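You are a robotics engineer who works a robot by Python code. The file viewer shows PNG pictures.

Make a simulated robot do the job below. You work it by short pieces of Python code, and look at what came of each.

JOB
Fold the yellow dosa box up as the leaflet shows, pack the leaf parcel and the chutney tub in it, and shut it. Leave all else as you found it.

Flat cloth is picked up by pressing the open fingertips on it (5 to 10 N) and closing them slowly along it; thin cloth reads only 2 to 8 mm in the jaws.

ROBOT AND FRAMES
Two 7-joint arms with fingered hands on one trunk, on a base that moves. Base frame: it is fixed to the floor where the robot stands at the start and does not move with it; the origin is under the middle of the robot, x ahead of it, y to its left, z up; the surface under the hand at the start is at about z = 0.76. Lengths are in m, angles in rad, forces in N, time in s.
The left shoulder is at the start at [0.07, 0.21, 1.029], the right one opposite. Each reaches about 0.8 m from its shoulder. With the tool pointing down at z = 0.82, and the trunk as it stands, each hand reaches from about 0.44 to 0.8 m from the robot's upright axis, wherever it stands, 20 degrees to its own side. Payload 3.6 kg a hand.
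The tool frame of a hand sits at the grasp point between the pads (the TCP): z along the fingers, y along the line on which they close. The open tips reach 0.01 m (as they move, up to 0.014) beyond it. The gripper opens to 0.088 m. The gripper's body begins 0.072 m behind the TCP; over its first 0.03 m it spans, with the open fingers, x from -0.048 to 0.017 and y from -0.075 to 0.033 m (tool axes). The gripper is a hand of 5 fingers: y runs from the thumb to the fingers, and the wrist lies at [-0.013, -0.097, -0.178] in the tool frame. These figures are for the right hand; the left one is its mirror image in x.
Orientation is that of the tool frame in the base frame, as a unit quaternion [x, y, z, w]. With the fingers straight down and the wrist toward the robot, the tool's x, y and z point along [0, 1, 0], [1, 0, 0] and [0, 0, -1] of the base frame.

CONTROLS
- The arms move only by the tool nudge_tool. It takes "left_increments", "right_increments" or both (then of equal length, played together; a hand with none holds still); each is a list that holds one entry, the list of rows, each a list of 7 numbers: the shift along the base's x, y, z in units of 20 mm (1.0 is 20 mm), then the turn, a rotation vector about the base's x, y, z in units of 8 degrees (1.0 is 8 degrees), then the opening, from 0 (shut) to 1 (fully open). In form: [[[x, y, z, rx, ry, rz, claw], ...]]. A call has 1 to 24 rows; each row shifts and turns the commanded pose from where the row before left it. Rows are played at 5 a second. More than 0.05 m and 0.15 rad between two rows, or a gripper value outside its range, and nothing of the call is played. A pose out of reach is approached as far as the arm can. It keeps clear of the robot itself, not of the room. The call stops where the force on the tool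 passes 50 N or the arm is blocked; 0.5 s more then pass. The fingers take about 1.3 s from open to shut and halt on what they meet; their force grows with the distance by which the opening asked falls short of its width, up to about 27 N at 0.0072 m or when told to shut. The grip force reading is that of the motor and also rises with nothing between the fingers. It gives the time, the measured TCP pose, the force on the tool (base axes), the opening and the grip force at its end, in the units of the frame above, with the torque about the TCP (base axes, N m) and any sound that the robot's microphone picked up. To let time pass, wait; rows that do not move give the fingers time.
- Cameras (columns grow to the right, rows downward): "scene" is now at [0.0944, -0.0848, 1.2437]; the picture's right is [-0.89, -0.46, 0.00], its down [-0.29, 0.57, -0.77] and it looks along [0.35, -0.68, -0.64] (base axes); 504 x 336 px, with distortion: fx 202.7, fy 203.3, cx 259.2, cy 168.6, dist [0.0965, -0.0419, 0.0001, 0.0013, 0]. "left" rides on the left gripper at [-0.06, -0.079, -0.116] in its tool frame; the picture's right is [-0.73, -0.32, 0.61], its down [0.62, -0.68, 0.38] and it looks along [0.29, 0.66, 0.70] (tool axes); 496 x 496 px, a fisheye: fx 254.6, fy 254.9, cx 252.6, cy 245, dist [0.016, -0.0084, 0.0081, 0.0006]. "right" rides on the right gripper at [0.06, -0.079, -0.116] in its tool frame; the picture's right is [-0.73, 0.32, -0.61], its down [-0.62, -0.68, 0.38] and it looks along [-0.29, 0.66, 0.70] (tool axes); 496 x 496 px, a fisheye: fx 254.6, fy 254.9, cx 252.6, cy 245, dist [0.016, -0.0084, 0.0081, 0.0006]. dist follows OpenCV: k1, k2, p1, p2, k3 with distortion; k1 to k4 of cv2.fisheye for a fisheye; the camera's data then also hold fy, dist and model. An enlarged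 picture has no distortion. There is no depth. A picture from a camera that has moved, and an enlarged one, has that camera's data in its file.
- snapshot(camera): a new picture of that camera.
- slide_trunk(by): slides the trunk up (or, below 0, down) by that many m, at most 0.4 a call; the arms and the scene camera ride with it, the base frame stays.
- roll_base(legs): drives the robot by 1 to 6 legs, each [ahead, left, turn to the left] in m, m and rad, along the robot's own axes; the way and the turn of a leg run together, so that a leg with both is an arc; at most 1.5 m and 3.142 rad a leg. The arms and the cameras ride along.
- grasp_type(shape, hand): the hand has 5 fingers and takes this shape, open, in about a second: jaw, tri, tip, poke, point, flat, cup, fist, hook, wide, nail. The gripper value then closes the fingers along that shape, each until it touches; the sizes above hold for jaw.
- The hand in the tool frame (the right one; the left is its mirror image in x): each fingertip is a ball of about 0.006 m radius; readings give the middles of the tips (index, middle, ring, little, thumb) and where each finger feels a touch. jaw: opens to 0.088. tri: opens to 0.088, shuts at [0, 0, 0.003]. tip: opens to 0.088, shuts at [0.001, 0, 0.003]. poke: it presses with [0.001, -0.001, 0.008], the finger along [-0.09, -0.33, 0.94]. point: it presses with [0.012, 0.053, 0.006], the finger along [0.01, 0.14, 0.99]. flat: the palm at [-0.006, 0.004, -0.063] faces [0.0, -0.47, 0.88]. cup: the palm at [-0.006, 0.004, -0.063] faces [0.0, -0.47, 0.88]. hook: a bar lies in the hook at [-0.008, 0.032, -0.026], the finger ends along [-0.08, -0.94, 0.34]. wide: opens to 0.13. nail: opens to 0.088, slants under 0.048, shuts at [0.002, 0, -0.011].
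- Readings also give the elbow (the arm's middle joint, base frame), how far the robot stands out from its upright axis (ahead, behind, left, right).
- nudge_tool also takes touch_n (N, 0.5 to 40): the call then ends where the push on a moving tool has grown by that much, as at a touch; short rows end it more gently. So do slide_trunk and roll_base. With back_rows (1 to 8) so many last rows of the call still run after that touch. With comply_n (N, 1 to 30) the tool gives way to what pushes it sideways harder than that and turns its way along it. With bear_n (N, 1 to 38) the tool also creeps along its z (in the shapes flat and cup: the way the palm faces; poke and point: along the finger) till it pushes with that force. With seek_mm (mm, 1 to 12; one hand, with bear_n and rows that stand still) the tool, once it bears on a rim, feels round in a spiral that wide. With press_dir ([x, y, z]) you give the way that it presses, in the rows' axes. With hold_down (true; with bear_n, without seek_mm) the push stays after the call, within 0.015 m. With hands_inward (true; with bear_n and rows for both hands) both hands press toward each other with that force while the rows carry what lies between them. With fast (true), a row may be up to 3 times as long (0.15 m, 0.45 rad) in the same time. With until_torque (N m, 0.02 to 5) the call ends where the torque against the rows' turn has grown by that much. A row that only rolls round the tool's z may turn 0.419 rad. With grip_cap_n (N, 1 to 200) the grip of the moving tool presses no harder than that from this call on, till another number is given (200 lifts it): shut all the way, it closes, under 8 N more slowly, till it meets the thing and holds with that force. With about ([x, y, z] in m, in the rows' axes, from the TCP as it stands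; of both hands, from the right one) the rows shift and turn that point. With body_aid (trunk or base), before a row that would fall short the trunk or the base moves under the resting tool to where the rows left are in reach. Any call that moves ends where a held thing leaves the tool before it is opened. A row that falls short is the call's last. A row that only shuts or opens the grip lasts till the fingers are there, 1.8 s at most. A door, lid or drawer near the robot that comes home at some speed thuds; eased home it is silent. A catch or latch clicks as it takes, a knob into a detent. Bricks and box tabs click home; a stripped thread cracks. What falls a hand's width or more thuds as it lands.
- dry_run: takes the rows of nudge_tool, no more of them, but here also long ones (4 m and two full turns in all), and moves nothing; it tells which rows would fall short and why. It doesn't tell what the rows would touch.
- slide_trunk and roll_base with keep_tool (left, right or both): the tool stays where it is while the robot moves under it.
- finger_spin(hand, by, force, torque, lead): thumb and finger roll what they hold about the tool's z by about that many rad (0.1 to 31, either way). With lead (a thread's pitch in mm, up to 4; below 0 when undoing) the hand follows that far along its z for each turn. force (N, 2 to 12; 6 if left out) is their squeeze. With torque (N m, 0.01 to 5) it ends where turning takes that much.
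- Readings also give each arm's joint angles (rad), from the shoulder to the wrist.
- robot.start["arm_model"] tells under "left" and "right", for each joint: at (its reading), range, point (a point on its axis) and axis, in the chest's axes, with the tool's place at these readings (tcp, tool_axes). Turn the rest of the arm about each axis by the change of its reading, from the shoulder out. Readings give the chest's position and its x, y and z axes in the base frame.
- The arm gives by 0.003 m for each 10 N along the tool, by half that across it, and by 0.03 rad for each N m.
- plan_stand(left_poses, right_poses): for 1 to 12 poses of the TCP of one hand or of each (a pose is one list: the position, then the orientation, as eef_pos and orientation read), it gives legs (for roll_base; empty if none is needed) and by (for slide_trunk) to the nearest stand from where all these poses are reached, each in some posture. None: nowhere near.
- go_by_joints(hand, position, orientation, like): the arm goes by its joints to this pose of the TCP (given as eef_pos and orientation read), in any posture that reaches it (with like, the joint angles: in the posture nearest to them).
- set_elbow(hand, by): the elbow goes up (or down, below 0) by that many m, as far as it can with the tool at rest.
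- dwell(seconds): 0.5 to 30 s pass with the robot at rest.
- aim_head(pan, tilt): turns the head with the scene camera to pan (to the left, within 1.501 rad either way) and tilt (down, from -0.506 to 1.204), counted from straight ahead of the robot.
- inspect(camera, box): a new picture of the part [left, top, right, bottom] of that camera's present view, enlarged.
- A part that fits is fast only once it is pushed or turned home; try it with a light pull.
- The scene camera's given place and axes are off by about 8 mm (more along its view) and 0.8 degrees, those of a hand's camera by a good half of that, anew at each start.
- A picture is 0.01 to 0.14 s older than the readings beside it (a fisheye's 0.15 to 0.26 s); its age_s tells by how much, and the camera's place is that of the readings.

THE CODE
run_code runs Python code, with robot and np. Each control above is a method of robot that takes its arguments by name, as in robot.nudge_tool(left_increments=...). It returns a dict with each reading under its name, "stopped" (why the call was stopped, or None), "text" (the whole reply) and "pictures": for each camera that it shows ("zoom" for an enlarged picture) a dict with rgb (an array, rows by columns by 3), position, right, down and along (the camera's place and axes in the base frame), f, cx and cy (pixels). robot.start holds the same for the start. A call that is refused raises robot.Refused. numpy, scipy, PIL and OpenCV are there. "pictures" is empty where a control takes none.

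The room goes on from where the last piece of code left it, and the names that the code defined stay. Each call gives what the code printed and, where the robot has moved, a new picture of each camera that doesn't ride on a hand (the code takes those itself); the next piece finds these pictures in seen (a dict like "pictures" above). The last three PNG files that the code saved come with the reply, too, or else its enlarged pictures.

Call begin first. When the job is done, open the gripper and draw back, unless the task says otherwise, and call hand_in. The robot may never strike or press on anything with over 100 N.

Request:
begin()

```text
The code runs in /workdir/runs/start0.
time_s: 0.0
left_eef_pos: [0.5677, -0.0184, 1.0845]
left_orientation: [0.707, 0.707, 0.0, -0.002]
left_force: [-1.0, 0.5, 0.2]
left_torque: [-0.01, 0.05, -0.01]
left_grip_width: 0.0877
left_grip_force: 0.0
left_shape: jaw
left_fingertips: [[-0.0048, 0.0498, 0.0022], [0.0091, 0.0501, 0.003], [0.0231, 0.0492, 0.0001], [0.0364, 0.0476, -0.0162], [-0.0001, -0.05, 0.0009]]
left_joint angles: [2.203, 0.192, -1.731, 1.307, 1.6, -1.41, 1.114]
left_elbow: [0.3207, 0.2411, 1.2092]
right_eef_pos: [0.184, -0.5471, 1.0367]
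right_orientation: [0.707, 0.708, 0.001, 0.0]
right_force: [0.4, 0.1, 1.4]
right_torque: [-0.01, 0.01, -0.02]
right_grip_width: 0.0875
right_grip_force: 0.0
right_shape: jaw
right_fingertips: [[0.0047, 0.0489, 0.002], [-0.0092, 0.0501, 0.0021], [-0.023, 0.0504, 0.0009], [-0.0361, 0.0484, -0.0157], [-0.0001, -0.0493, 0.0009]]
right_joint angles: [1.349, 2.461, -0.941, 1.901, 2.176, -1.368, -0.41]
right_elbow: [-0.1437, -0.4232, 1.0932]
trunk travel left (down, up): [-0.565, 0.375]
robot x, y, heading: [0.0019, 0.0018, 0.004]
stands out: [0.632, 0.267, 0.307, 0.608]
chest position: [0.0017, -0.0023, 1.0287]
chest axes: [[1.0, 0.0, -0.0012], [0.0, 1.0, 0.0016], [0.0012, -0.0016, 1.0]]
head pan, tilt: [-1.094, 0.693]
at 0 s; pictures: scene
```

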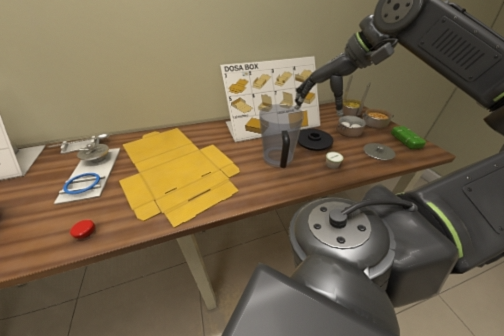

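```python
print(robot.start.keys())
from PIL import Image
import cv2
def save(p,name):
    Image.fromarray(p['rgb']).save(name)
r=robot.inspect(camera='scene',box=[210,45,330,150]); save(r['pictures']['zoom'],'a.png'); print(r['text']); print({k:v for k,v in r['pictures']['zoom'].items() if k!='rgb'}, r['pictures']['zoom']['rgb'].shape)
r=robot.inspect(camera='scene',box=[105,115,255,235]); save(r['pictures']['zoom'],'b.png')
r=robot.snapshot(camera='right'); save(r['pictures']['right'],'c.png')
print({k:v for k,v in r['pictures']['right'].items() if k!='rgb'})
print(robot.start['arm_model'])
```

```text
dict_keys(['stopped', 'text', 'time_s', 'left_eef_pos', 'left_orientation', 'left_force', 'left_torque', 'left_grip_width', 'left_grip_force', 'left_shape', 'left_fingertips', 'left_joint angles', 'left_elbow', 'right_eef_pos', 'right_orientation', 'right_force', 'right_torque', 'right_grip_width', 'right_grip_force', 'right_shape', 'right_fingertips', 'right_joint angles', 'right_elbow', 'trunk travel left (down, up)', 'robot x, y, heading', 'stands out', 'chest position', 'chest axes', 'head pan, tilt', 'pictures', 'arm_model'])
3.27 times; it has an f, cx and cy of its own
{'position': array([ 0.0944, -0.0848,  1.2437]), 'right': array([-8.883e-01, -4.593e-01,  4.000e-04]), 'down': array([-0.2944,  0.5688, -0.768 ]), 'along': array([ 0.3525, -0.6823, -0.6404]), 'f': 662.8, 'cx': 217.7, 'cy': 391.5, 'age_s': 0.049} (332, 504, 3)
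{'position': array([ 0.1043, -0.4889,  1.1532]), 'right': array([ 0.3237, -0.7257,  0.6071]), 'down': array([-0.6801, -0.6246, -0.3839]), 'along': array([ 0.6578, -0.2886, -0.6957]), 'f': 254.6, 'cx': 252.6, 'cy': 245.0, 'fy': 254.9, 'dist': array([ 0.016 , -0.0084,  0.0081,  0.0006]), 'model': 'fisheye', 'age_s': 0.177}
{'left': {'at': [2.20295, 0.19234, -1.73102, 1.30673, 1.60064, -1.4097, 1.11369], 'range': [[-1.15192, 2.96706], [-0.40143, 2.56563], [-2.56563, 2.56563], [0.03491, 2.51327], [-2.86234, 2.86234], [-1.41372, 1.41372], [-3.00197, 3.00197]], 'point': [[0.0687, 0.144, 0.0], [0.0687, 0.2119, -0.0001], [0.1416, 0.2296, 0.0533], [0.3186, 0.2426, 0.1776], [0.3804, 0.1729, 0.2067], [0.4684, -0.0024, 0.2338], [0.5016, -0.0025, 0.1899]], 'axis': [[0.0, -1.0, 0.0016], [-0.5918, 0.0013, 0.8061], [-0.7912, -0.192, -0.5806], [0.5597, 0.1553, -0.814], [-0.4445, 0.8853, -0.1367], [-0.7158, -0.4427, -0.54], [-0.6029, 0.0016, 0.7978]], 'slides': [False, False, False, False, False, False, False], 'tcp': [0.5656, -0.0154, 0.0561], 'tool_axes': [[-0.0003, 1.0, -0.0022], [1.0, 0.0003, 0.0013], [0.0013, -0.0022, -1.0]]}, 'right': {'at': [1.34862, 2.46057, -0.94091, 1.90101, 2.17695, -1.36886, -0.41015], 'range': [[-1.15192, 2.96706], [-0.40143, 2.56563], [-2.56563, 2.56563], [0.03491, 2.51327], [-2.86234, 2.86234], [-1.41372, 1.41372], [-3.00197, 3.00197]], 'point': [[0.0687, -0.1407, 0.0005], [0.0687, -0.2086, 0.0006], [-0.001, -0.2665, 0.0163], [-0.1456, -0.4199, 0.0666], [-0.0825, -0.4794, 0.1115], [0.0833, -0.5565, 0.1874], [0.1165, -0.5566, 0.1436]], 'axis': [[0.0, -1.0, 0.0016], [-0.2192, -0.0016, -0.9757], [-0.7581, -0.6293, 0.1713], [-0.1847, 0.4591, 0.869], [0.8375, -0.3892, 0.3836], [-0.3175, -0.9179, -0.2382], [0.6038, -0.002, -0.7972]], 'slides': [False, False, False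, False, False, False, False], 'tcp': [0.1806, -0.5444, 0.0098], 'tool_axes': [[-0.0005, 1.0, -0.0028], [1.0, 0.0005, 0.0024], [0.0025, -0.0028, -1.0]]}}
at 0 s; pictures: a.png, b.png, c.png
```

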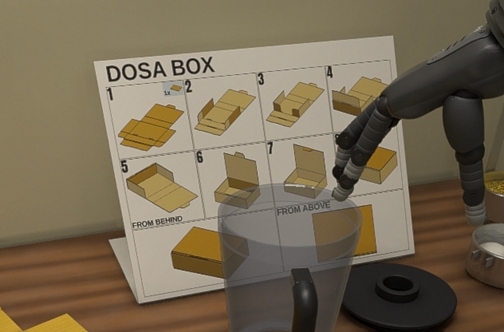

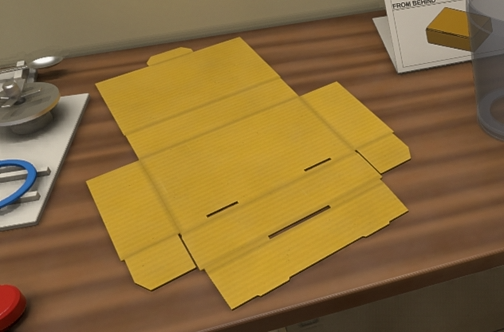

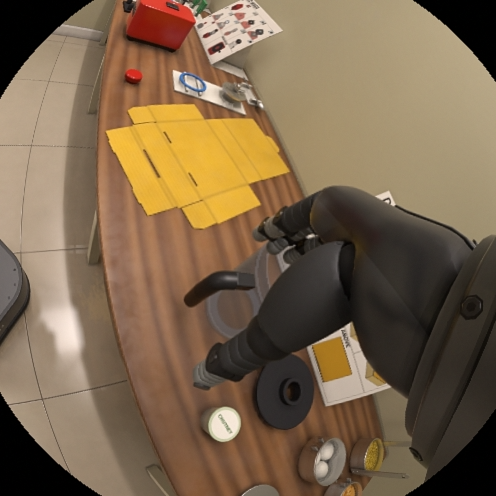

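```python
from scipy.spatial.transform import Rotation as R
ims=[]
for pan,tilt in [(0,0.7),(-0.6,0.5),(-1.5,0.6),(1.0,0.6)]:
    r=robot.aim_head(pan=pan,tilt=tilt)
    p=robot.snapshot(camera='scene')['pictures']['scene']; ims.append(p['rgb']); print({k:v for k,v in p.items() if k!='rgb'})
Image.fromarray(np.vstack([np.hstack(ims[:2]),np.hstack(ims[2:])])).save('a.png')
r=robot.snapshot(camera='left'); save(r['pictures']['left'],'c.png')
r=robot.aim_head(pan=-1.094,tilt=0.693)
print(r['text'])
```

```text
{'position': array([ 0.1446, -0.002 ,  1.2433]), 'right': array([-5.0e-04, -1.0e+00, -1.6e-03]), 'down': array([-0.6439,  0.0015, -0.7651]), 'along': array([ 7.651e-01,  6.000e-04, -6.439e-01]), 'f': 202.7, 'cx': 259.2, 'cy': 168.6, 'fy': 203.3, 'dist': array([ 0.0965, -0.0419,  0.0001,  0.0013,  0.    ]), 'model': 'radial', 'age_s': 0.052}
{'position': array([ 0.1342, -0.0587,  1.2623]), 'right': array([-5.657e-01, -8.246e-01, -6.000e-04]), 'down': array([-0.3971,  0.273 , -0.8762]), 'along': array([ 0.7227, -0.4954, -0.4819]), 'f': 202.7, 'cx': 259.2, 'cy': 168.6, 'fy': 203.3, 'dist': array([ 0.0965, -0.0419,  0.0001,  0.0013,  0.    ]), 'model': 'radial', 'age_s': 0.023}
{'position': array([ 0.0587, -0.0988,  1.2525]), 'right': array([-0.9973, -0.0736,  0.0011]), 'down': array([-0.0426,  0.5649, -0.8241]), 'along': array([ 0.0601, -0.8219, -0.5665]), 'f': 202.7, 'cx': 259.2, 'cy': 168.6, 'fy': 203.3, 'dist': array([ 0.0965, -0.0419,  0.0001,  0.0013,  0.    ]), 'model': 'radial', 'age_s': 0.029}
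{'position': array([0.1041, 0.0797, 1.2527]), 'right': array([ 0.8408, -0.5413, -0.0019]), 'down': array([-0.3069, -0.4738, -0.8254]), 'along': array([ 0.4459,  0.6946, -0.5645]), 'f': 202.7, 'cx': 259.2, 'cy': 168.6, 'fy': 203.3, 'dist': array([ 0.0965, -0.0419,  0.0001,  0.0013,  0.    ]), 'model': 'radial', 'age_s': 0.041}
time_s: 9.8
left_eef_pos: [0.5678, -0.0184, 1.0841]
left_orientation: [0.707, 0.707, 0.0, -0.002]
left_force: [0.1, -0.2, 0.0]
left_torque: [0.04, -0.02, -0.01]
left_grip_width: 0.0877
left_grip_force: 0.0
left_shape: jaw
left_fingertips: [[-0.0048, 0.0498, 0.0022], [0.0091, 0.0501, 0.003], [0.0231, 0.0492, 0.0001], [0.0364, 0.0476, -0.0162], [-0.0001, -0.05, 0.0009]]
left_joint angles: [2.203, 0.192, -1.731, 1.306, 1.6, -1.41, 1.114]
left_elbow: [0.3198, 0.2401, 1.2043]
right_eef_pos: [0.1837, -0.547, 1.0369]
right_orientation: [0.707, 0.708, 0.001, -0.001]
right_force: [-0.2, -0.2, -0.1]
right_torque: [0.03, -0.02, 0.02]
right_grip_width: 0.0875
right_grip_force: 0.0
right_shape: jaw
right_fingertips: [[0.0047, 0.0489, 0.002], [-0.0092, 0.0501, 0.0021], [-0.023, 0.0504, 0.0009], [-0.0361, 0.0484, -0.0157], [-0.0001, -0.0493, 0.0009]]
right_joint angles: [1.347, 2.461, -0.941, 1.901, 2.178, -1.37, -0.41]
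right_elbow: [-0.1437, -0.4232, 1.0932]
trunk travel left (down, up): [-0.565, 0.375]
robot x, y, heading: [0.0019, 0.0018, 0.004]
stands out: [0.632, 0.267, 0.307, 0.608]
chest position: [0.0017, -0.0023, 1.0287]
chest axes: [[1.0, 0.0, -0.0012], [0.0, 1.0, 0.0016], [0.0012, -0.0016, 1.0]]
head pan, tilt: [-1.093, 0.691]
at 10 s; pictures: scene, a.png, c.png
```

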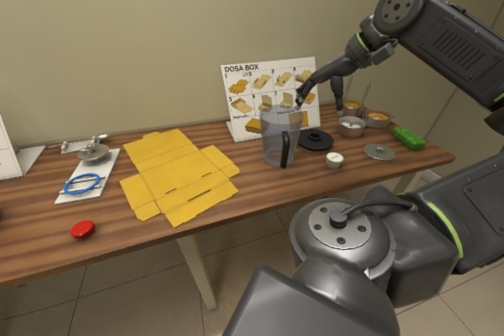

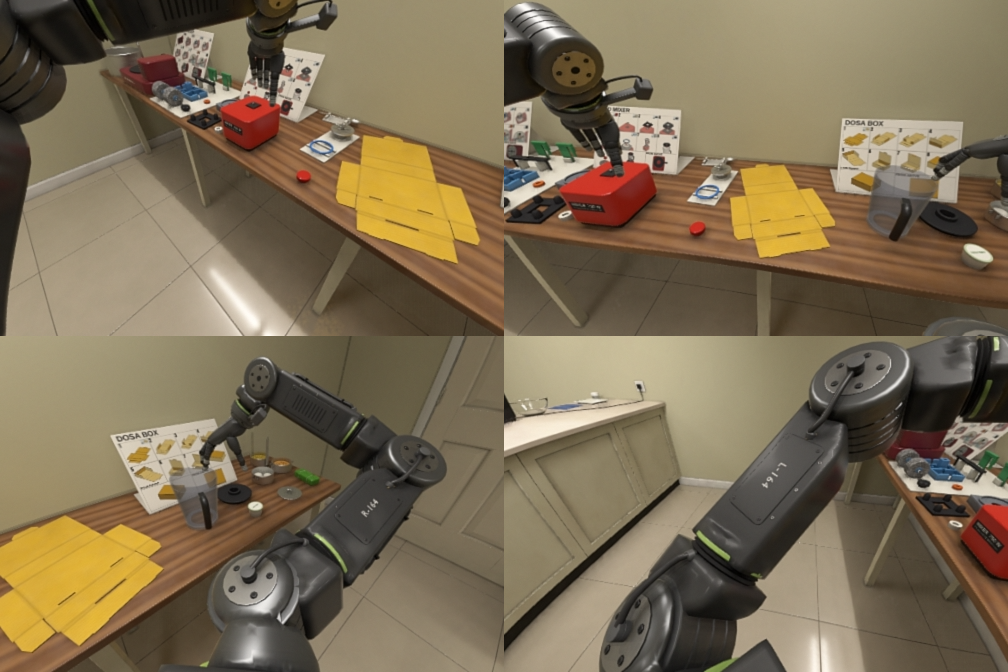

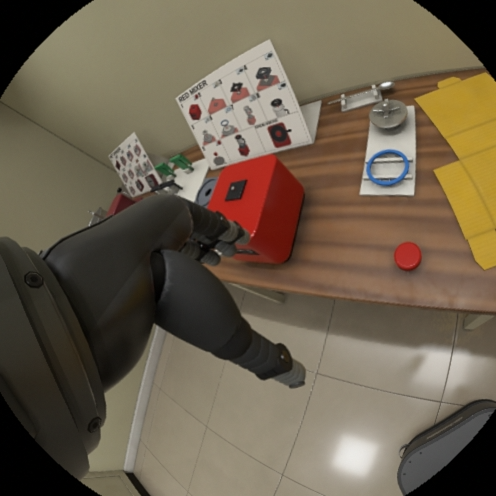

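```python
np.set_printoptions(precision=4,suppress=True,linewidth=160)
def ray(p,u,v):
    f=p['f']; fy=p.get('fy',f); K=np.array([[f,0,p['cx']],[0,fy,p['cy']],[0,0,1.]])
    pt=np.array([[[u,v]]],float); m=p.get('model')
    if m=='fisheye':
        xd=(u-p['cx'])/f; yd=(v-p['cy'])/fy; td=np.hypot(xd,yd); k=p['dist']; t=td
        for i in range(20): t=td/(1+k[0]*t**2+k[1]*t**4+k[2]*t**6+k[3]*t**8)
        d=np.array([np.sin(t)*xd/max(td,1e-9),np.sin(t)*yd/max(td,1e-9),np.cos(t)])
    elif m=='radial':
        x,y=cv2.undistortPoints(pt,K,np.array(p['dist'],float))[0,0]; d=np.array([x,y,1])
    else: d=np.array([(u-p['cx'])/f,(v-p['cy'])/fy,1])
    d=d[0]*np.array(p['right'])+d[1]*np.array(p['down'])+d[2]*np.array(p['along'])
    return np.array(p['position']),d/np.linalg.norm(d)
def hit(p,u,v,z=0.76):
    o,d=ray(p,u,v); return o+d*(z-o[2])/d[2]
def proj(p,P):
    P=np.atleast_2d(P)-np.array(p['position']); c=np.stack([P@p['right'],P@p['down'],P@p['along']],1)
    f=p['f']; fy=p.get('fy',f); m=p.get('model')
    if m=='fisheye':
        rr=np.hypot(c[:,0],c[:,1]); t=np.arctan2(rr,c[:,2]); k=p['dist']; td=t*(1+k[0]*t**2+k[1]*t**4+k[2]*t**6+k[3]*t**8)
        x=c[:,0]/np.maximum(rr,1e-9)*td; y=c[:,1]/np.maximum(rr,1e-9)*td
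    else:
        x=c[:,0]/c[:,2]; y=c[:,1]/c[:,2]
        if m=='radial':
            k1,k2,p1,p2,k3=p['dist']; r2=x*x+y*y; s=1+k1*r2+k2*r2**2+k3*r2**3
            x,y=x*s+2*p1*x*y+p2*(r2+2*x*x), y*s+p1*(r2+2*y*y)+2*p2*x*y
    return np.stack([f*x+p['cx'],fy*y+p['cy']],1)
def tri(obs):
    A=np.zeros((3,3)); b=np.zeros(3); rs=[ray(*o) for o in obs]
    for o,d in rs:
        M=np.eye(3)-np.outer(d,d); A+=M; b+=M@o
    X=np.linalg.solve(A,b)
    return X,[float(np.linalg.norm(np.cross(X-o,d))) for o,d in rs]
p=seen['scene']
for n,(u,v) in dict(e1=(0,280),e2=(250,211),e3=(454,156),b1=(0,150),b2=(220,120),blankFL=(174,226),blankFR=(238,190),lidL=(122,139),lidR=(178,128),tub=(335,165),parcel=(408,141),jug=(281,160),red=(83,232),leafL=(234,141),leafR=(322,124)).items(): print(n,hit(p,u,v))
r=robot.inspect(camera='scene',box=[320,90,440,180]); save(r['pictures']['zoom'],'a.png')
r=robot.inspect(camera='scene',box=[222,62,292,120]); save(r['pictures']['zoom'],'b.png')
```

```text
e1 [0.6942 0.0018 0.76  ]
e2 [ 0.2959 -0.4145  0.76  ]
e3 [-0.2625 -1.0103  0.76  ]
b1 [ 1.3331 -0.2287  0.76  ]
b2 [ 0.7232 -0.8571  0.76  ]
blankFL [ 0.4568 -0.2759  0.76  ]
blankFR [ 0.3736 -0.4715  0.76  ]
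lidL [ 0.9848 -0.5053  0.76  ]
lidR [ 0.8493 -0.6925  0.76  ]
tub [ 0.1186 -0.7519  0.76  ]
parcel [-0.1157 -1.0562  0.76  ]
jug [ 0.3103 -0.6881  0.76  ]
red [ 0.6536 -0.1585  0.76  ]
leafL [ 0.5496 -0.7203  0.76  ]
leafR [ 0.2439 -1.0536  0.76  ]
at 10 s; pictures: a.png, b.png
```

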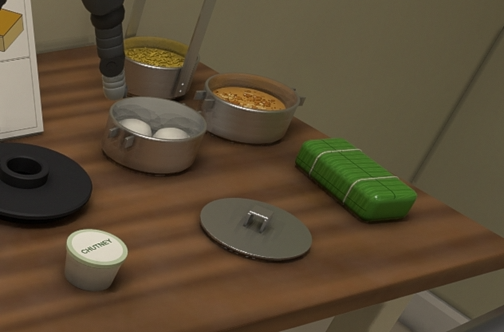

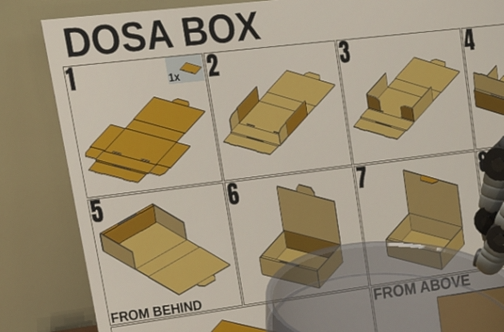

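```python
r=robot.slide_trunk(by=0.1); print(r['stopped'])
r=robot.roll_base(legs=[[0,0,-0.76]]); print(r['stopped'])
r=robot.aim_head(pan=-0.3,tilt=0.6)
print(r['text'])
```

```text
None
None
time_s: 15.7
left_eef_pos: [0.3992, -0.4043, 1.1836]
left_orientation: [0.919, 0.394, 0.001, -0.001]
left_force: [-1.5, -0.4, 0.1]
left_torque: [-0.03, 0.0, -0.01]
left_grip_width: 0.0877
left_grip_force: 0.0
left_shape: jaw
left_fingertips: [[-0.0048, 0.0498, 0.0022], [0.0091, 0.0501, 0.003], [0.0231, 0.0492, 0.0001], [0.0364, 0.0476, -0.0162], [-0.0001, -0.05, 0.0009]]
left_joint angles: [2.203, 0.192, -1.731, 1.306, 1.602, -1.41, 1.112]
left_elbow: [0.3969, -0.0472, 1.3049]
right_eef_pos: [-0.246, -0.5235, 1.1363]
right_orientation: [0.919, 0.394, 0.0, -0.001]
right_force: [0.8, -0.1, -0.6]
right_torque: [-0.01, 0.01, 0.01]
right_grip_width: 0.0875
right_grip_force: 0.2
right_shape: jaw
right_fingertips: [[0.0047, 0.0489, 0.002], [-0.0092, 0.0501, 0.0021], [-0.023, 0.0504, 0.0009], [-0.0361, 0.0484, -0.0157], [-0.0001, -0.0493, 0.0009]]
right_joint angles: [1.349, 2.459, -0.939, 1.899, 2.176, -1.372, -0.408]
right_elbow: [-0.3965, -0.2081, 1.1949]
trunk travel left (down, up): [-0.665, 0.275]
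robot x, y, heading: [-0.0001, 0.0028, -0.764]
stands out: [0.632, 0.267, 0.307, 0.608]
chest position: [-0.0014, -0.0021, 1.1281]
chest axes: [[0.7245, -0.6892, -0.0012], [0.6892, 0.7245, 0.0016], [-0.0002, -0.002, 1.0]]
head pan, tilt: [-0.3, 0.599]
at 16 s; pictures: scene
```

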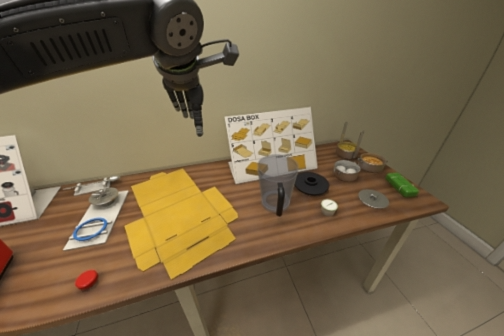

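```python
S0=seen['scene']
r=robot.roll_base(legs=[[0.12,-0.40,0]]); print(r['stopped'], r['robot x, y, heading'])
r=robot.aim_head(pan=0,tilt=0.55)
S1=robot.snapshot(camera='scene')['pictures']['scene']
r=robot.snapshot(camera='left'); save(r['pictures']['left'],'c.png')
```

```text
None [-0.1799, -0.363, -0.773]
at 20 s; pictures: scene, c.png
```

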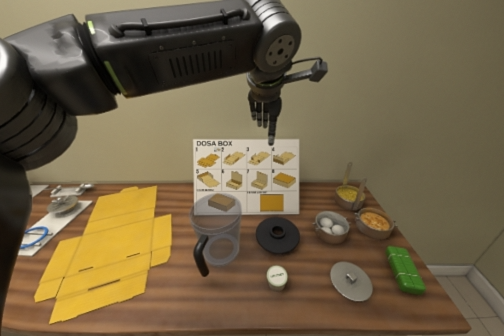

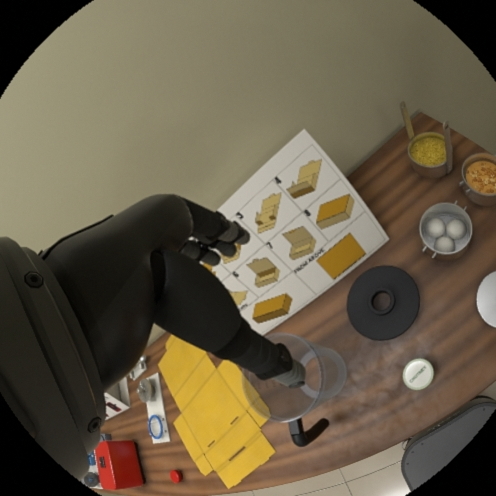

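```python
def zoom(cam,box,name=None,scale=1):
    p=robot.inspect(camera=cam,box=[int(round(b)) for b in box])['pictures']['zoom']
    if name:
        im=Image.fromarray(p['rgb'])
        if scale!=1: im=im.resize((int(im.width*scale),int(im.height*scale)),Image.LANCZOS)
        im.save(name)
    return p
zoom('scene',[190,140,252,195],'a.png',2)
zoom('scene',[242,140,304,195],'b.png',2)
zoom('left',[245,150,375,290],'c.png',2)
```

```text
at 20 s; pictures: a.png, b.png, c.png
```

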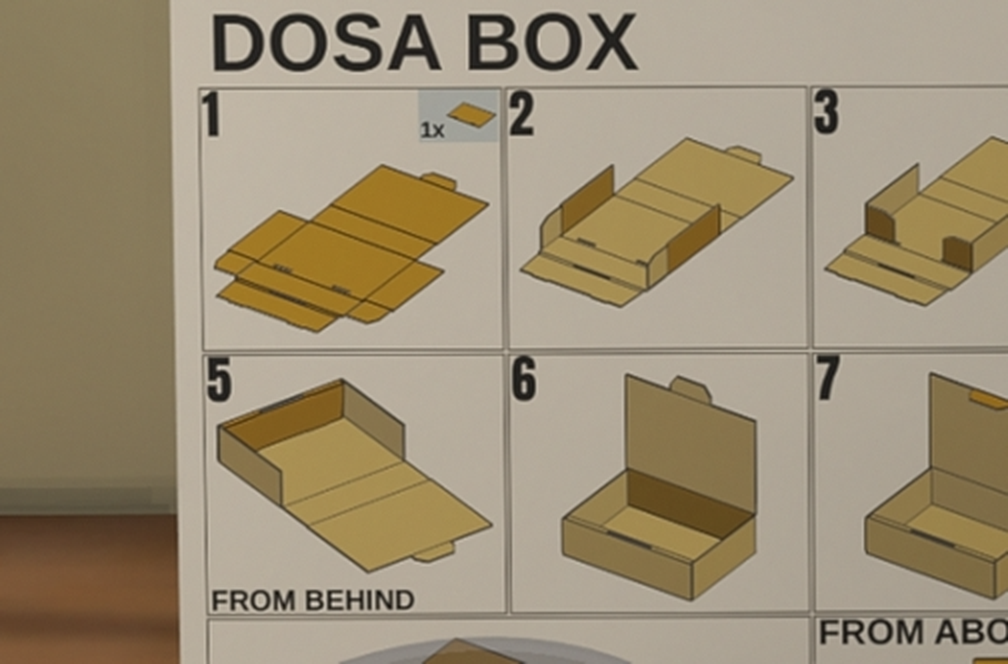

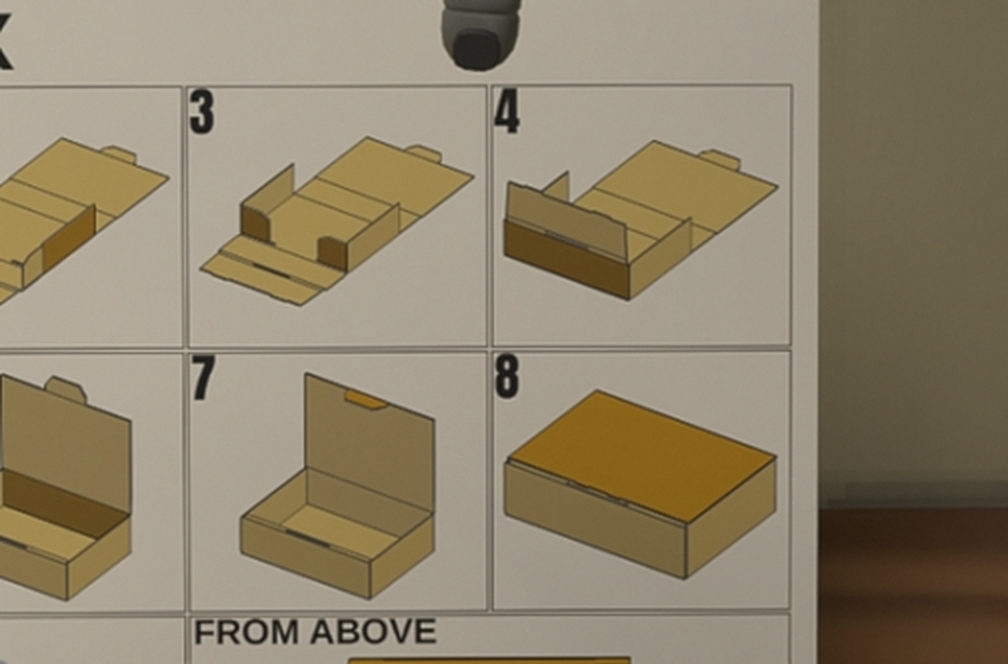

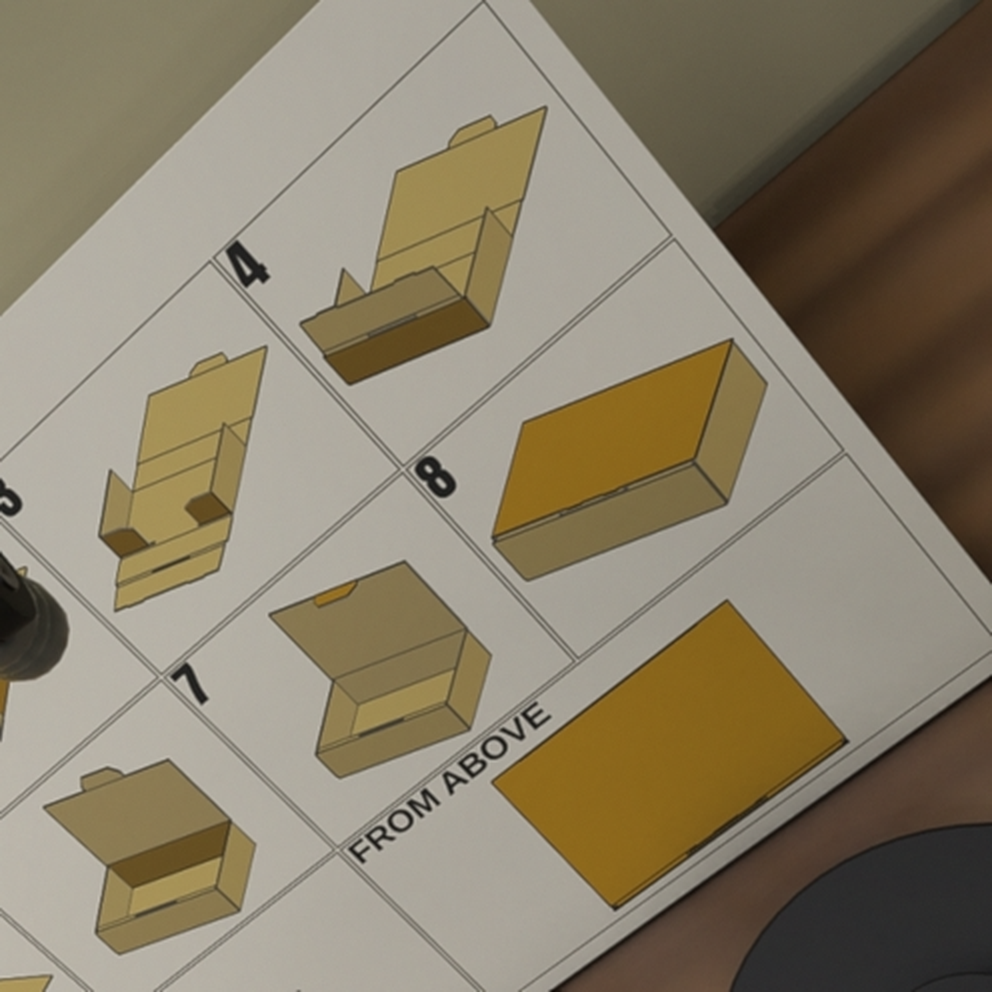

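```python
Zi=zoom('scene',[250,230,440,320],'a.png',2)
Zb=zoom('scene',[25,175,185,330],'b.png',2)
zoom('scene',[190,185,304,222],'c.png',2)
for n,a,b in [('lidL',(122,139),(98,196)),]: pass
print(hit(S1,0,335),hit(S1,471,329),hit(S1,366,180),hit(S1,100,184))
```

```text
[ 0.5091 -0.1598  0.76  ] [-0.2604 -1.      0.76  ] [ 0.1693 -1.456   0.76  ] [ 1.059  -0.4927  0.76  ]
at 20 s; pictures: a.png, b.png, c.png
```

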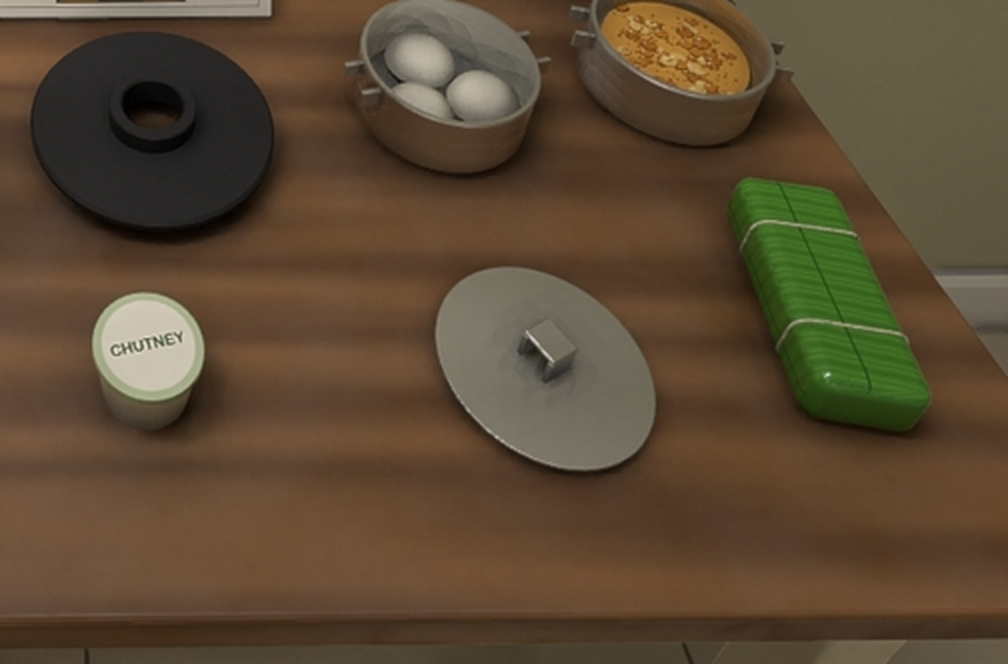

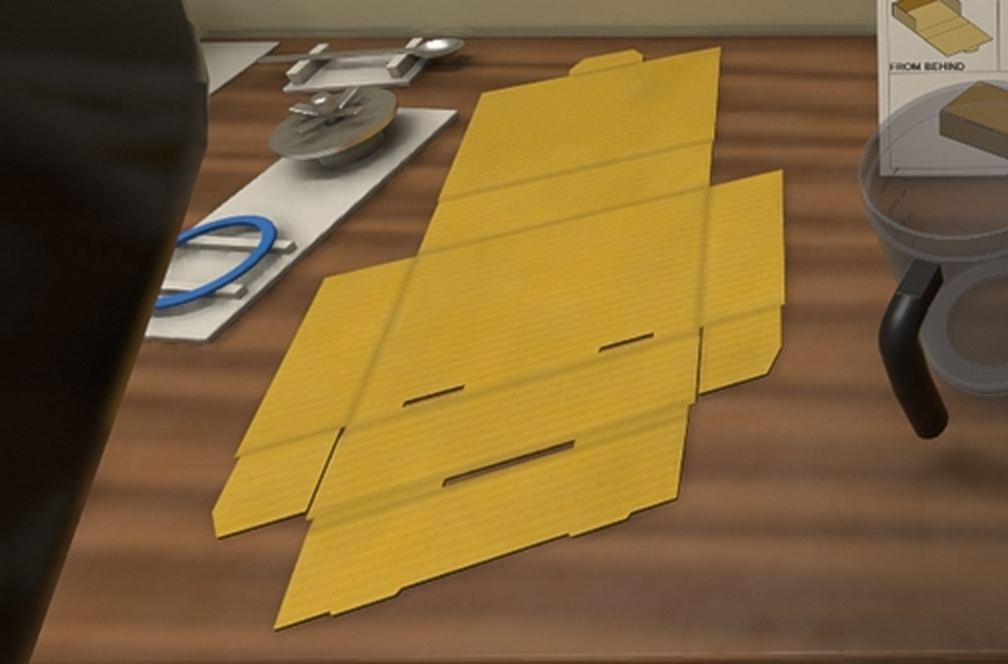

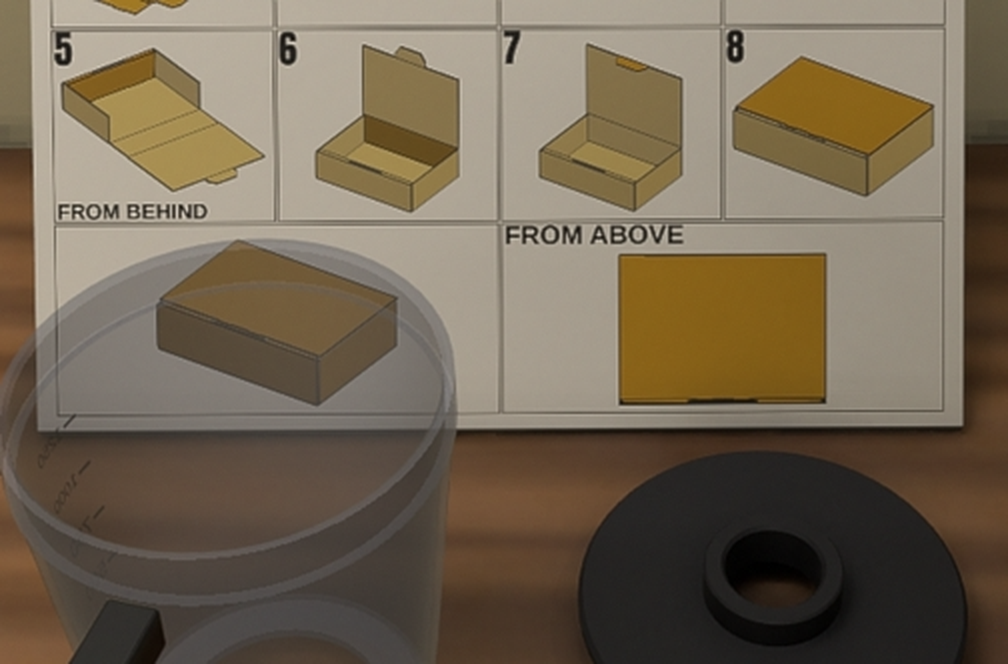

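```python
pts=dict(flapL=(274,629),flapR=(678,496),lidL=(481,93),lidR=(720,47),flBL=(417,257),flBR=(711,186),flFL=(345,427),flFR=(702,327),sLb=(325,279),sRb=(783,170),sLf=(235,458),sRf=(784,304),earL=(217,537),earLi=(306,512),earR=(770,374),earRi=(700,393),bwL=(439,202),bwR=(714,139),fwL=(307,519),fwR=(694,403),slot1=(444,483),slot2=(574,443),s1a=(404,404),s1b=(464,387),s2a=(600,349),s2b=(653,335),tgL=(569,75),tgR=(643,62),tgL2=(585,59),tgR2=(635,50),tb1=(331,615),tb2=(398,592),tb3=(571,536),tb4=(629,517))
W={k:hit(Zb,u/2,v/2,0.762) for k,(u,v) in pts.items()}
c=(W['flBL']+W['flBR']+W['flFL']+W['flFR'])/4
ex=(W['lidL']+W['lidR']-W['flapL']-W['flapR']); ex/=np.linalg.norm(ex); ey=np.cross([0,0,1],ex)
print(c,np.arctan2(ex[1],ex[0]))
for k,v in W.items(): print(k,round((v-c)@ex*1000,1),round((v-c)@ey*1000,1))
for n,(u,v),z in [('tubtop',(148,346),0.80),('tubL',(92,346),0.8),('tubR',(204,346),0.8),('tubbot',(150,430),0.76),('pc1',(742,180),0.79),('pc2',(830,188),0.79),('pc3',(925,392),0.79),('pc4',(808,385),0.79)]: print(n,hit(Zi,u/2,v/2,z))
```

```text
[ 0.6126 -0.4515  0.762 ] -0.4008652937127918
flapL -213.6 107.6
flapR -214.8 -105.4
lidL 312.4 116.0
lidR 310.0 -113.8
flBL 79.9 112.8
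flBR 80.3 -113.6
flFL -79.5 114.3
flFR -80.7 -113.5
sLb 80.1 176.1
sRb 78.4 -175.5
sLf -79.4 175.6
sRf -80.9 -173.1
earL -138.4 162.7
earLi -139.9 116.7
earR -142.5 -162.2
earRi -140.5 -115.0
bwL 146.8 113.3
bwR 148.0 -113.6
fwL -145.4 114.3
fwR -147.4 -111.4
slot1 -150.0 39.1
slot2 -150.0 -36.4
s1a -73.8 81.4
s1b -73.7 44.9
s2a -74.0 -42.7
s2b -74.9 -78.9
tgL 313.6 35.4
tgR 310.5 -36.2
tgL2 339.5 23.8
tgR2 338.1 -25.6
tb1 -216.7 79.5
tb2 -216.4 46.7
tb3 -217.7 -44.5
tb4 -218.0 -77.2
tubtop [ 0.1317 -0.7407  0.8   ]
tubL [ 0.1516 -0.7201  0.8   ]
tubR [ 0.1117 -0.7613  0.8   ]
tubbot [ 0.1159 -0.7272  0.76  ]
pc1 [-0.043  -1.0784  0.79  ]
pc2 [-0.0814 -1.1099  0.79  ]
pc3 [-0.1524 -1.0083  0.79  ]
pc4 [-0.1104 -0.97    0.79  ]
at 20 s; pictures: none, as the robot has not moved
```

```python
import time
TH=-0.761
RT=R.from_euler('z',TH)
def T2B(p): return RT.apply(np.array(p,float))
def B2T(p): return RT.inv().apply(np.array(p,float))
ST={}
def upd(r):
    ST.update({k:v for k,v in r.items() if k not in('pictures',)}); return r
def refresh(): return upd(robot.dwell(seconds=0.5))
def pose(h): return np.array(ST[h+'_eef_pos'],float),R.from_quat(ST[h+'_orientation'])
def drive_to(X,Y,hd=TH,**kw):
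    x,y,a=ST['robot x, y, heading']; t=T2B([X,Y,0]); d=R.from_euler('z',-a).apply(t-[x,y,0])
    legs=[[float(d[0]),float(d[1]),0.]] if np.hypot(*d[:2])>0.003 else []
    if abs(hd-a)>0.01: legs.append([0,0,float(hd-a)])
    r=upd(robot.roll_base(legs=legs,**kw)); x,y,a=r['robot x, y, heading']; print('base',B2T([x,y,0])[:2],a,r['stopped']); return r
AM=robot.start['arm_model']
def fk(h,q,full=False):
    m=AM[h]; Rr=np.eye(3); t=np.zeros(3); P=[];A=[]
    for i in range(7):
        a=np.array(m['axis'][i]); a=a/np.linalg.norm(a); p=np.array(m['point'][i])
        P.append(Rr@p+t); A.append(Rr@a)
        Ri=R.from_rotvec(a*(q[i]-m['at'][i])).as_matrix()
        t=Rr@(p-Ri@p)+t; Rr=Rr@Ri
    pos=Rr@np.array(m['tcp'])+t; ax=Rr@np.array(m['tool_axes']).T
    return (pos,ax,np.array(P),np.array(A)) if full else (pos,ax)
def chest(): return np.array(ST['chest position']),np.array(ST['chest axes']).T
refresh()
for h in('left','right'):
    c,A=chest(); p,ax=fk(h,ST[h+'_joint angles']); print(c+A@p,pose(h)[0]); print(A@ax-pose(h)[1].as_matrix())
drive_to(0.10,0.09)
r=upd(robot.aim_head(pan=0,tilt=0.75))
print(r['text'])
```

```text
[ 0.2113 -0.7713  1.1843] [ 0.2119 -0.7733  1.1839]
[[ 0.0005 -0.0005 -0.0016]
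 [-0.0005 -0.0005  0.0023]
 [ 0.0006 -0.0027 -0.    ]]
[-0.4335 -0.884   1.1382] [-0.4323 -0.8856  1.1357]
[[ 0.0014 -0.0014  0.0008]
 [-0.0014 -0.0014 -0.0025]
 [-0.0012  0.0023 -0.    ]]
base [0.0976 0.0889] -0.758 None
time_s: 24.9
left_eef_pos: [0.5311, -0.4067, 1.1842]
left_orientation: [0.918, 0.396, 0.001, -0.001]
left_force: [-0.1, -0.4, -0.3]
left_torque: [0.01, 0.0, 0.0]
left_grip_width: 0.0877
left_grip_force: 0.0
left_shape: jaw
left_fingertips: [[-0.0048, 0.0498, 0.0022], [0.0091, 0.0501, 0.003], [0.0231, 0.0492, 0.0001], [0.0364, 0.0476, -0.0162], [-0.0001, -0.05, 0.0009]]
left_joint angles: [2.203, 0.192, -1.731, 1.304, 1.602, -1.412, 1.11]
left_elbow: [0.5313, -0.0473, 1.3054]
right_eef_pos: [-0.1132, -0.5257, 1.1371]
right_orientation: [0.919, 0.395, 0.001, -0.001]
right_force: [-0.1, -0.4, -0.6]
right_torque: [0.0, -0.01, -0.02]
right_grip_width: 0.0875
right_grip_force: 0.0
right_shape: jaw
right_fingertips: [[0.0047, 0.0489, 0.002], [-0.0092, 0.0501, 0.0021], [-0.023, 0.0504, 0.0009], [-0.0361, 0.0484, -0.0157], [-0.0001, -0.0493, 0.0009]]
right_joint angles: [1.349, 2.459, -0.939, 1.899, 2.176, -1.372, -0.408]
right_elbow: [-0.2615, -0.2084, 1.1964]
trunk travel left (down, up): [-0.665, 0.275]
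robot x, y, heading: [0.132, -0.0029, -0.758]
stands out: [0.633, 0.267, 0.307, 0.608]
chest position: [0.1304, -0.0035, 1.1284]
chest axes: [[0.7262, -0.6875, -0.0013], [0.6875, 0.7262, 0.0016], [-0.0002, -0.002, 1.0]]
head pan, tilt: [0.002, 0.749]
at 25 s; pictures: scene
```

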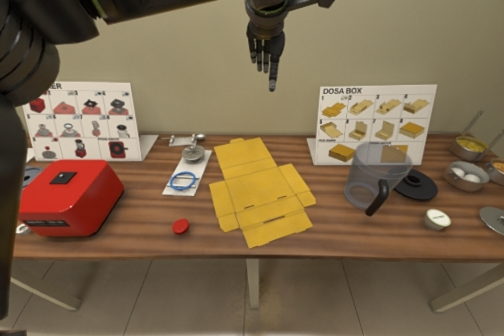

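```python
REF=seen['scene']
Z=zoom('scene',[150,125,350,265],'a.png',2); ZREF=Z
for n,(u,v),z in [('edgeL',(20,257),.76),('edgeR',(490,259),.76),('backL',(160,135),.76),('backR',(300,137),.76),('cap',(180,226),.775),('cardFR',(194,195),.76),('cardBR',(212,149),.76),('cardFL',(163,194),.76),('jugbase',(372,197),.76),('leafL',(313,165),.76),('leafLb',(307,137),.76),('mixR',(95,235),.76),('mixRb',(124,198),.76),('legfoot',(253,308),0),('tub',(437,215),.8),('spoon',(200,137),.78)]: print(n,B2T(hit(REF,u,v,z)))
for k in ['flapL','flapR','lidL','lidR','sLb','sRb','earL','earR']: print(k,B2T(W[k]))
print(AM['left']['range'])
```

```text
edgeL [0.4995 0.7525 0.76  ]
edgeR [ 0.5    -0.5374  0.76  ]
backL [1.1009 0.5852 0.76  ]
backR [ 1.0885 -0.1107  0.76  ]
cap [0.5827 0.3348 0.775 ]
cardFR [0.7171 0.3284 0.76  ]
cardBR [0.9906 0.311  0.76  ]
cardFL [0.7226 0.4404 0.76  ]
jugbase [ 0.7118 -0.3092  0.76  ]
leafL [ 0.8809 -0.136   0.76  ]
leafLb [ 1.0881 -0.1451  0.76  ]
mixR [0.5658 0.5837 0.76  ]
mixRb [0.7056 0.568  0.76  ]
legfoot [0.5581 0.126  0.    ]
tub [ 0.6131 -0.4426  0.8   ]
spoon [1.0576 0.3762 0.78  ]
flapL [0.5172 0.121  0.762 ]
flapR [ 0.5911 -0.0788  0.762 ]
lidL [1.0064 0.3142 0.762 ]
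lidR [1.0852 0.0983 0.762 ]
sLb [0.7679 0.2885 0.762 ]
sRb [ 0.8902 -0.0411  0.762 ]
earL [0.5682 0.1991 0.762 ]
earR [ 0.6788 -0.1065  0.762 ]
[[-1.15192, 2.96706], [-0.40143, 2.56563], [-2.56563, 2.56563], [0.03491, 2.51327], [-2.86234, 2.86234], [-1.41372, 1.41372], [-3.00197, 3.00197]]
at 25 s; pictures: a.png
```

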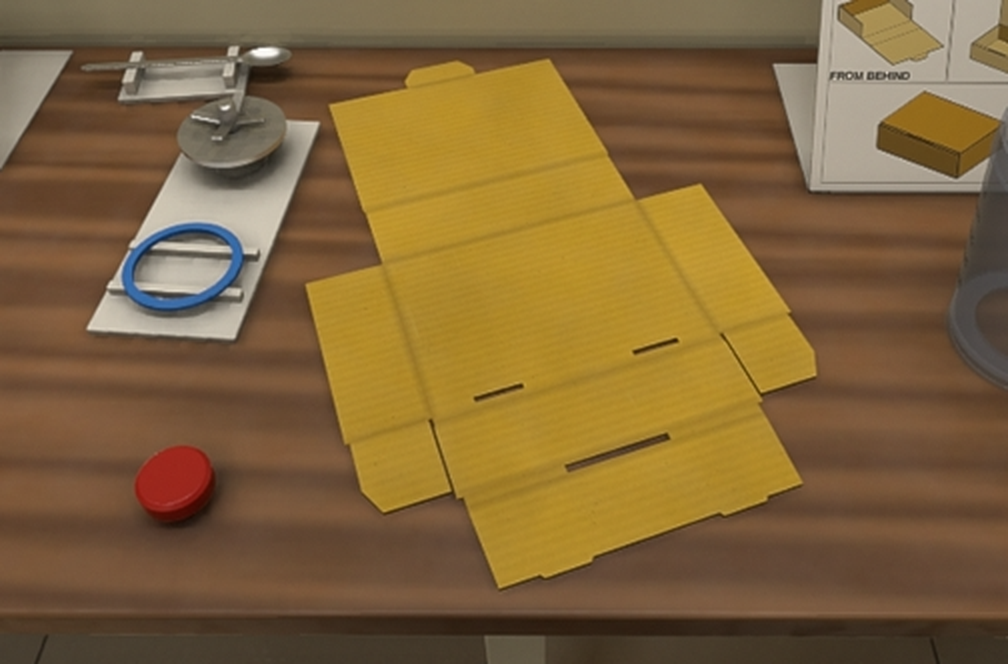

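```python
from scipy.optimize import least_squares
RNG=np.array(AM['left']['range'])
DOWN=R.from_matrix(np.array([[0,1,0],[1,0,0],[0,0,-1.]]).T)   # in T frame
def ori(yaw=0,pitch=0,roll=0,spin=0):
    # T frame. spin about tool z first; pitch>0 tips the fingers forward (+X); roll>0 tips the fingers to +Y; then yaw
    return R.from_euler('z',yaw,degrees=True)*R.from_euler('x',roll,degrees=True)*R.from_euler('y',-pitch,degrees=True)*R.from_euler('z',spin,degrees=True)*DOWN
def poseT(h):
    p,r=pose(h); return B2T(p),RT.inv()*r
def ik(h,pT,rT,q0=None,ch=None,w=0.002,qref=None):
    c,A=ch if ch is not None else chest()
    p=A.T@(T2B(pT)-c); M=A.T@(RT*rT).as_matrix()
    q0=np.array(ST[h+'_joint angles'] if q0 is None else q0,float); lo=RNG[:,0]+0.02; hi=RNG[:,1]-0.02
    q0=np.clip(q0,lo+1e-3,hi-1e-3); qr=q0 if qref is None else qref
    def f(q):
        pp,ax=fk(h,q); return np.r_[pp-p,0.3*R.from_matrix(ax@M.T).as_rotvec(),w*(q-qr)]
    s=least_squares(f,q0,bounds=(lo,hi),max_nfev=60); e=f(s.x)
    return s.x,np.linalg.norm(e[:3]),np.linalg.norm(e[3:6])/0.3
def joints_T(h,q,ch=None):
    c,A=ch if ch is not None else chest(); _,_,P,_=fk(h,q,True); return B2T(c+P@A.T)
def margin(q): return float(np.min(np.minimum(q-RNG[:,0],RNG[:,1]-q)))
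def vchest(X,Y,z,hd=TH):
    return T2B([X,Y,z]),R.from_euler('z',hd).as_matrix()
rng=np.random.default_rng(0)
def iks(h,pT,rT,n=12,ch=None):
    out=[]
    for i in range(n):
        q0=RNG.mean(1)+(rng.random(7)-.5)*(RNG[:,1]-RNG[:,0])*0.8
        q,e,er=ik(h,pT,rT,q0,ch,w=0.001,qref=RNG.mean(1))
        if e<0.003 and er<0.02 and not any(np.abs(q-o).max()<0.2 for o in out): out.append(q)
    return out
t0=time.time()
for zc in (1.03,1.13,1.25):
  ch=vchest(0.05,0.05,zc)
  for h,y in(('left',0.17),('right',-0.07)):
    for q in iks(h,[0.55,y,0.78],ori(),ch=ch,n=8): print(zc,h,q,round(margin(q),2),'elbow',joints_T(h,q,ch)[3])
print(time.time()-t0)
```

```text
1.03 left [ 1.32    0.7779 -1.528   2.0884  0.7186 -1.3937  1.3761] 0.02 elbow [0.3506 0.4564 0.9718]
1.03 left [ 1.3836  0.778  -1.601   2.0885 -2.4046  1.3628 -1.7296] 0.05 elbow [0.3534 0.4564 0.9845]
1.03 right [ 1.3716  0.7878 -1.5891  2.0902 -2.4077  1.3593 -1.7385] 0.05 elbow [ 0.351  -0.3555  0.9837]
1.03 right [ 1.3015  0.7869 -1.5083  2.0906  0.714  -1.3937  1.3637] 0.02 elbow [ 0.3479 -0.3554  0.9698]
1.13 left [ 0.1216 -0.3814  0.0181  1.9478 -0.3251 -1.3937 -0.1564] 0.02 elbow [0.1824 0.1478 0.8508]
1.13 left [ 0.9034  0.7172 -1.339   1.9485  0.42   -1.3179  1.2686] 0.1 elbow [0.3193 0.442  0.9805]
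1.13 left [ 1.1785  0.7304 -1.6727  1.9487 -2.6449  1.2224 -1.6705] 0.19 elbow [0.3467 0.4448 1.0324]
1.13 left [ 0.6673  0.6436 -1.0454  1.9484  0.3311 -1.3937  1.0717] 0.02 elbow [0.2916 0.4256 0.9342]
1.13 right [ 0.6395  0.6389 -1.0108  1.9496  0.3236 -1.3937  1.0477] 0.02 elbow [ 0.287  -0.322   0.9309]
1.25 left [ 0.254   0.3582 -0.6812  1.6382  0.0124 -1.1155  0.7496] 0.3 elbow [0.2147 0.3519 0.9712]
1.25 left [ 0.1432  0.1905 -0.4548  1.6382 -0.0705 -1.1094  0.5174] 0.3 elbow [0.1882 0.3071 0.9531]
1.25 left [ 0.6517  0.5954 -1.2932  1.6383  0.1836 -1.071   1.249 ] 0.34 elbow [0.2889 0.4105 1.0403]
1.25 left [ 1.0863  0.5862 -1.8975  1.6386 -2.8423  0.9796 -1.463 ] 0.02 elbow [0.3542 0.4084 1.1155]
1.25 right [ 1.0951  0.5888 -1.9115  1.6382 -2.8423  0.9692 -1.4517] 0.02 elbow [ 0.3547 -0.3063  1.1186]
1.25 right [ 0.2758  0.3888 -0.7206  1.6383  0.0321 -1.1091  0.7883] 0.3 elbow [ 0.2193 -0.2575  0.9767]
1.25 right [ 0.0526 -0.3814  0.1263  1.6334  2.8423  0.997   2.982 ] 0.02 elbow [ 0.1628 -0.0483  0.9664]
1.25 right [ 0.4586  0.5285 -1.0145  1.6384  0.1188 -1.092   1.0407] 0.32 elbow [ 0.2555 -0.2923  1.0091]
1.25 right [ 0.083   0.0431 -0.2845  1.6382 -0.1282 -1.0889  0.3251] 0.32 elbow [ 0.1723 -0.1641  0.9472]
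7.095720529556274
at 25 s; pictures: none, as the robot has not moved
```

```python
upd(robot.slide_trunk(by=0.12))
QN=np.array([0.35,0.45,-0.85,1.7,0.05,-1.0,0.9])
def gbj(h,pT,rT,like=None):
    kw={}
    if like is not None: kw['like']=[float(x) for x in like]
    r=upd(robot.go_by_joints(hand=h,position=[float(x) for x in T2B(pT)],orientation=[float(x) for x in (RT*rT).as_quat()],**kw))
    print(h,'gbj',r['stopped'],poseT(h)[0],np.array(ST[h+'_joint angles'])); return r
for h,y in(('right',-0.15),('left',0.33)):
    q,e,er=ik(h,[0.66,y,1.05],ori(pitch=30),QN); print(q,e,er)
    gbj(h,[0.66,y,1.05],ori(pitch=30),q)
print(ST['chest position'])
```

```text
[ 0.4321  0.8822 -0.512   2.1494  0.1906 -1.0861  0.8853] 1.3966028788120157e-05 1.613111571457957e-05
right gbj None [ 0.6608 -0.1499  1.0502] [ 0.454  0.906 -0.539  2.161  0.195 -1.093  0.915]
[ 0.4323  0.8808 -0.5142  2.1557  0.1894 -1.0876  0.8839] 1.4001176130879655e-05 1.598551519522214e-05
left gbj None [0.661  0.3295 1.0503] [ 0.461  0.902 -0.553  2.152  0.185 -1.082  0.915]
[0.1328, -0.0037, 1.2485]
at 33 s; pictures: scene
```

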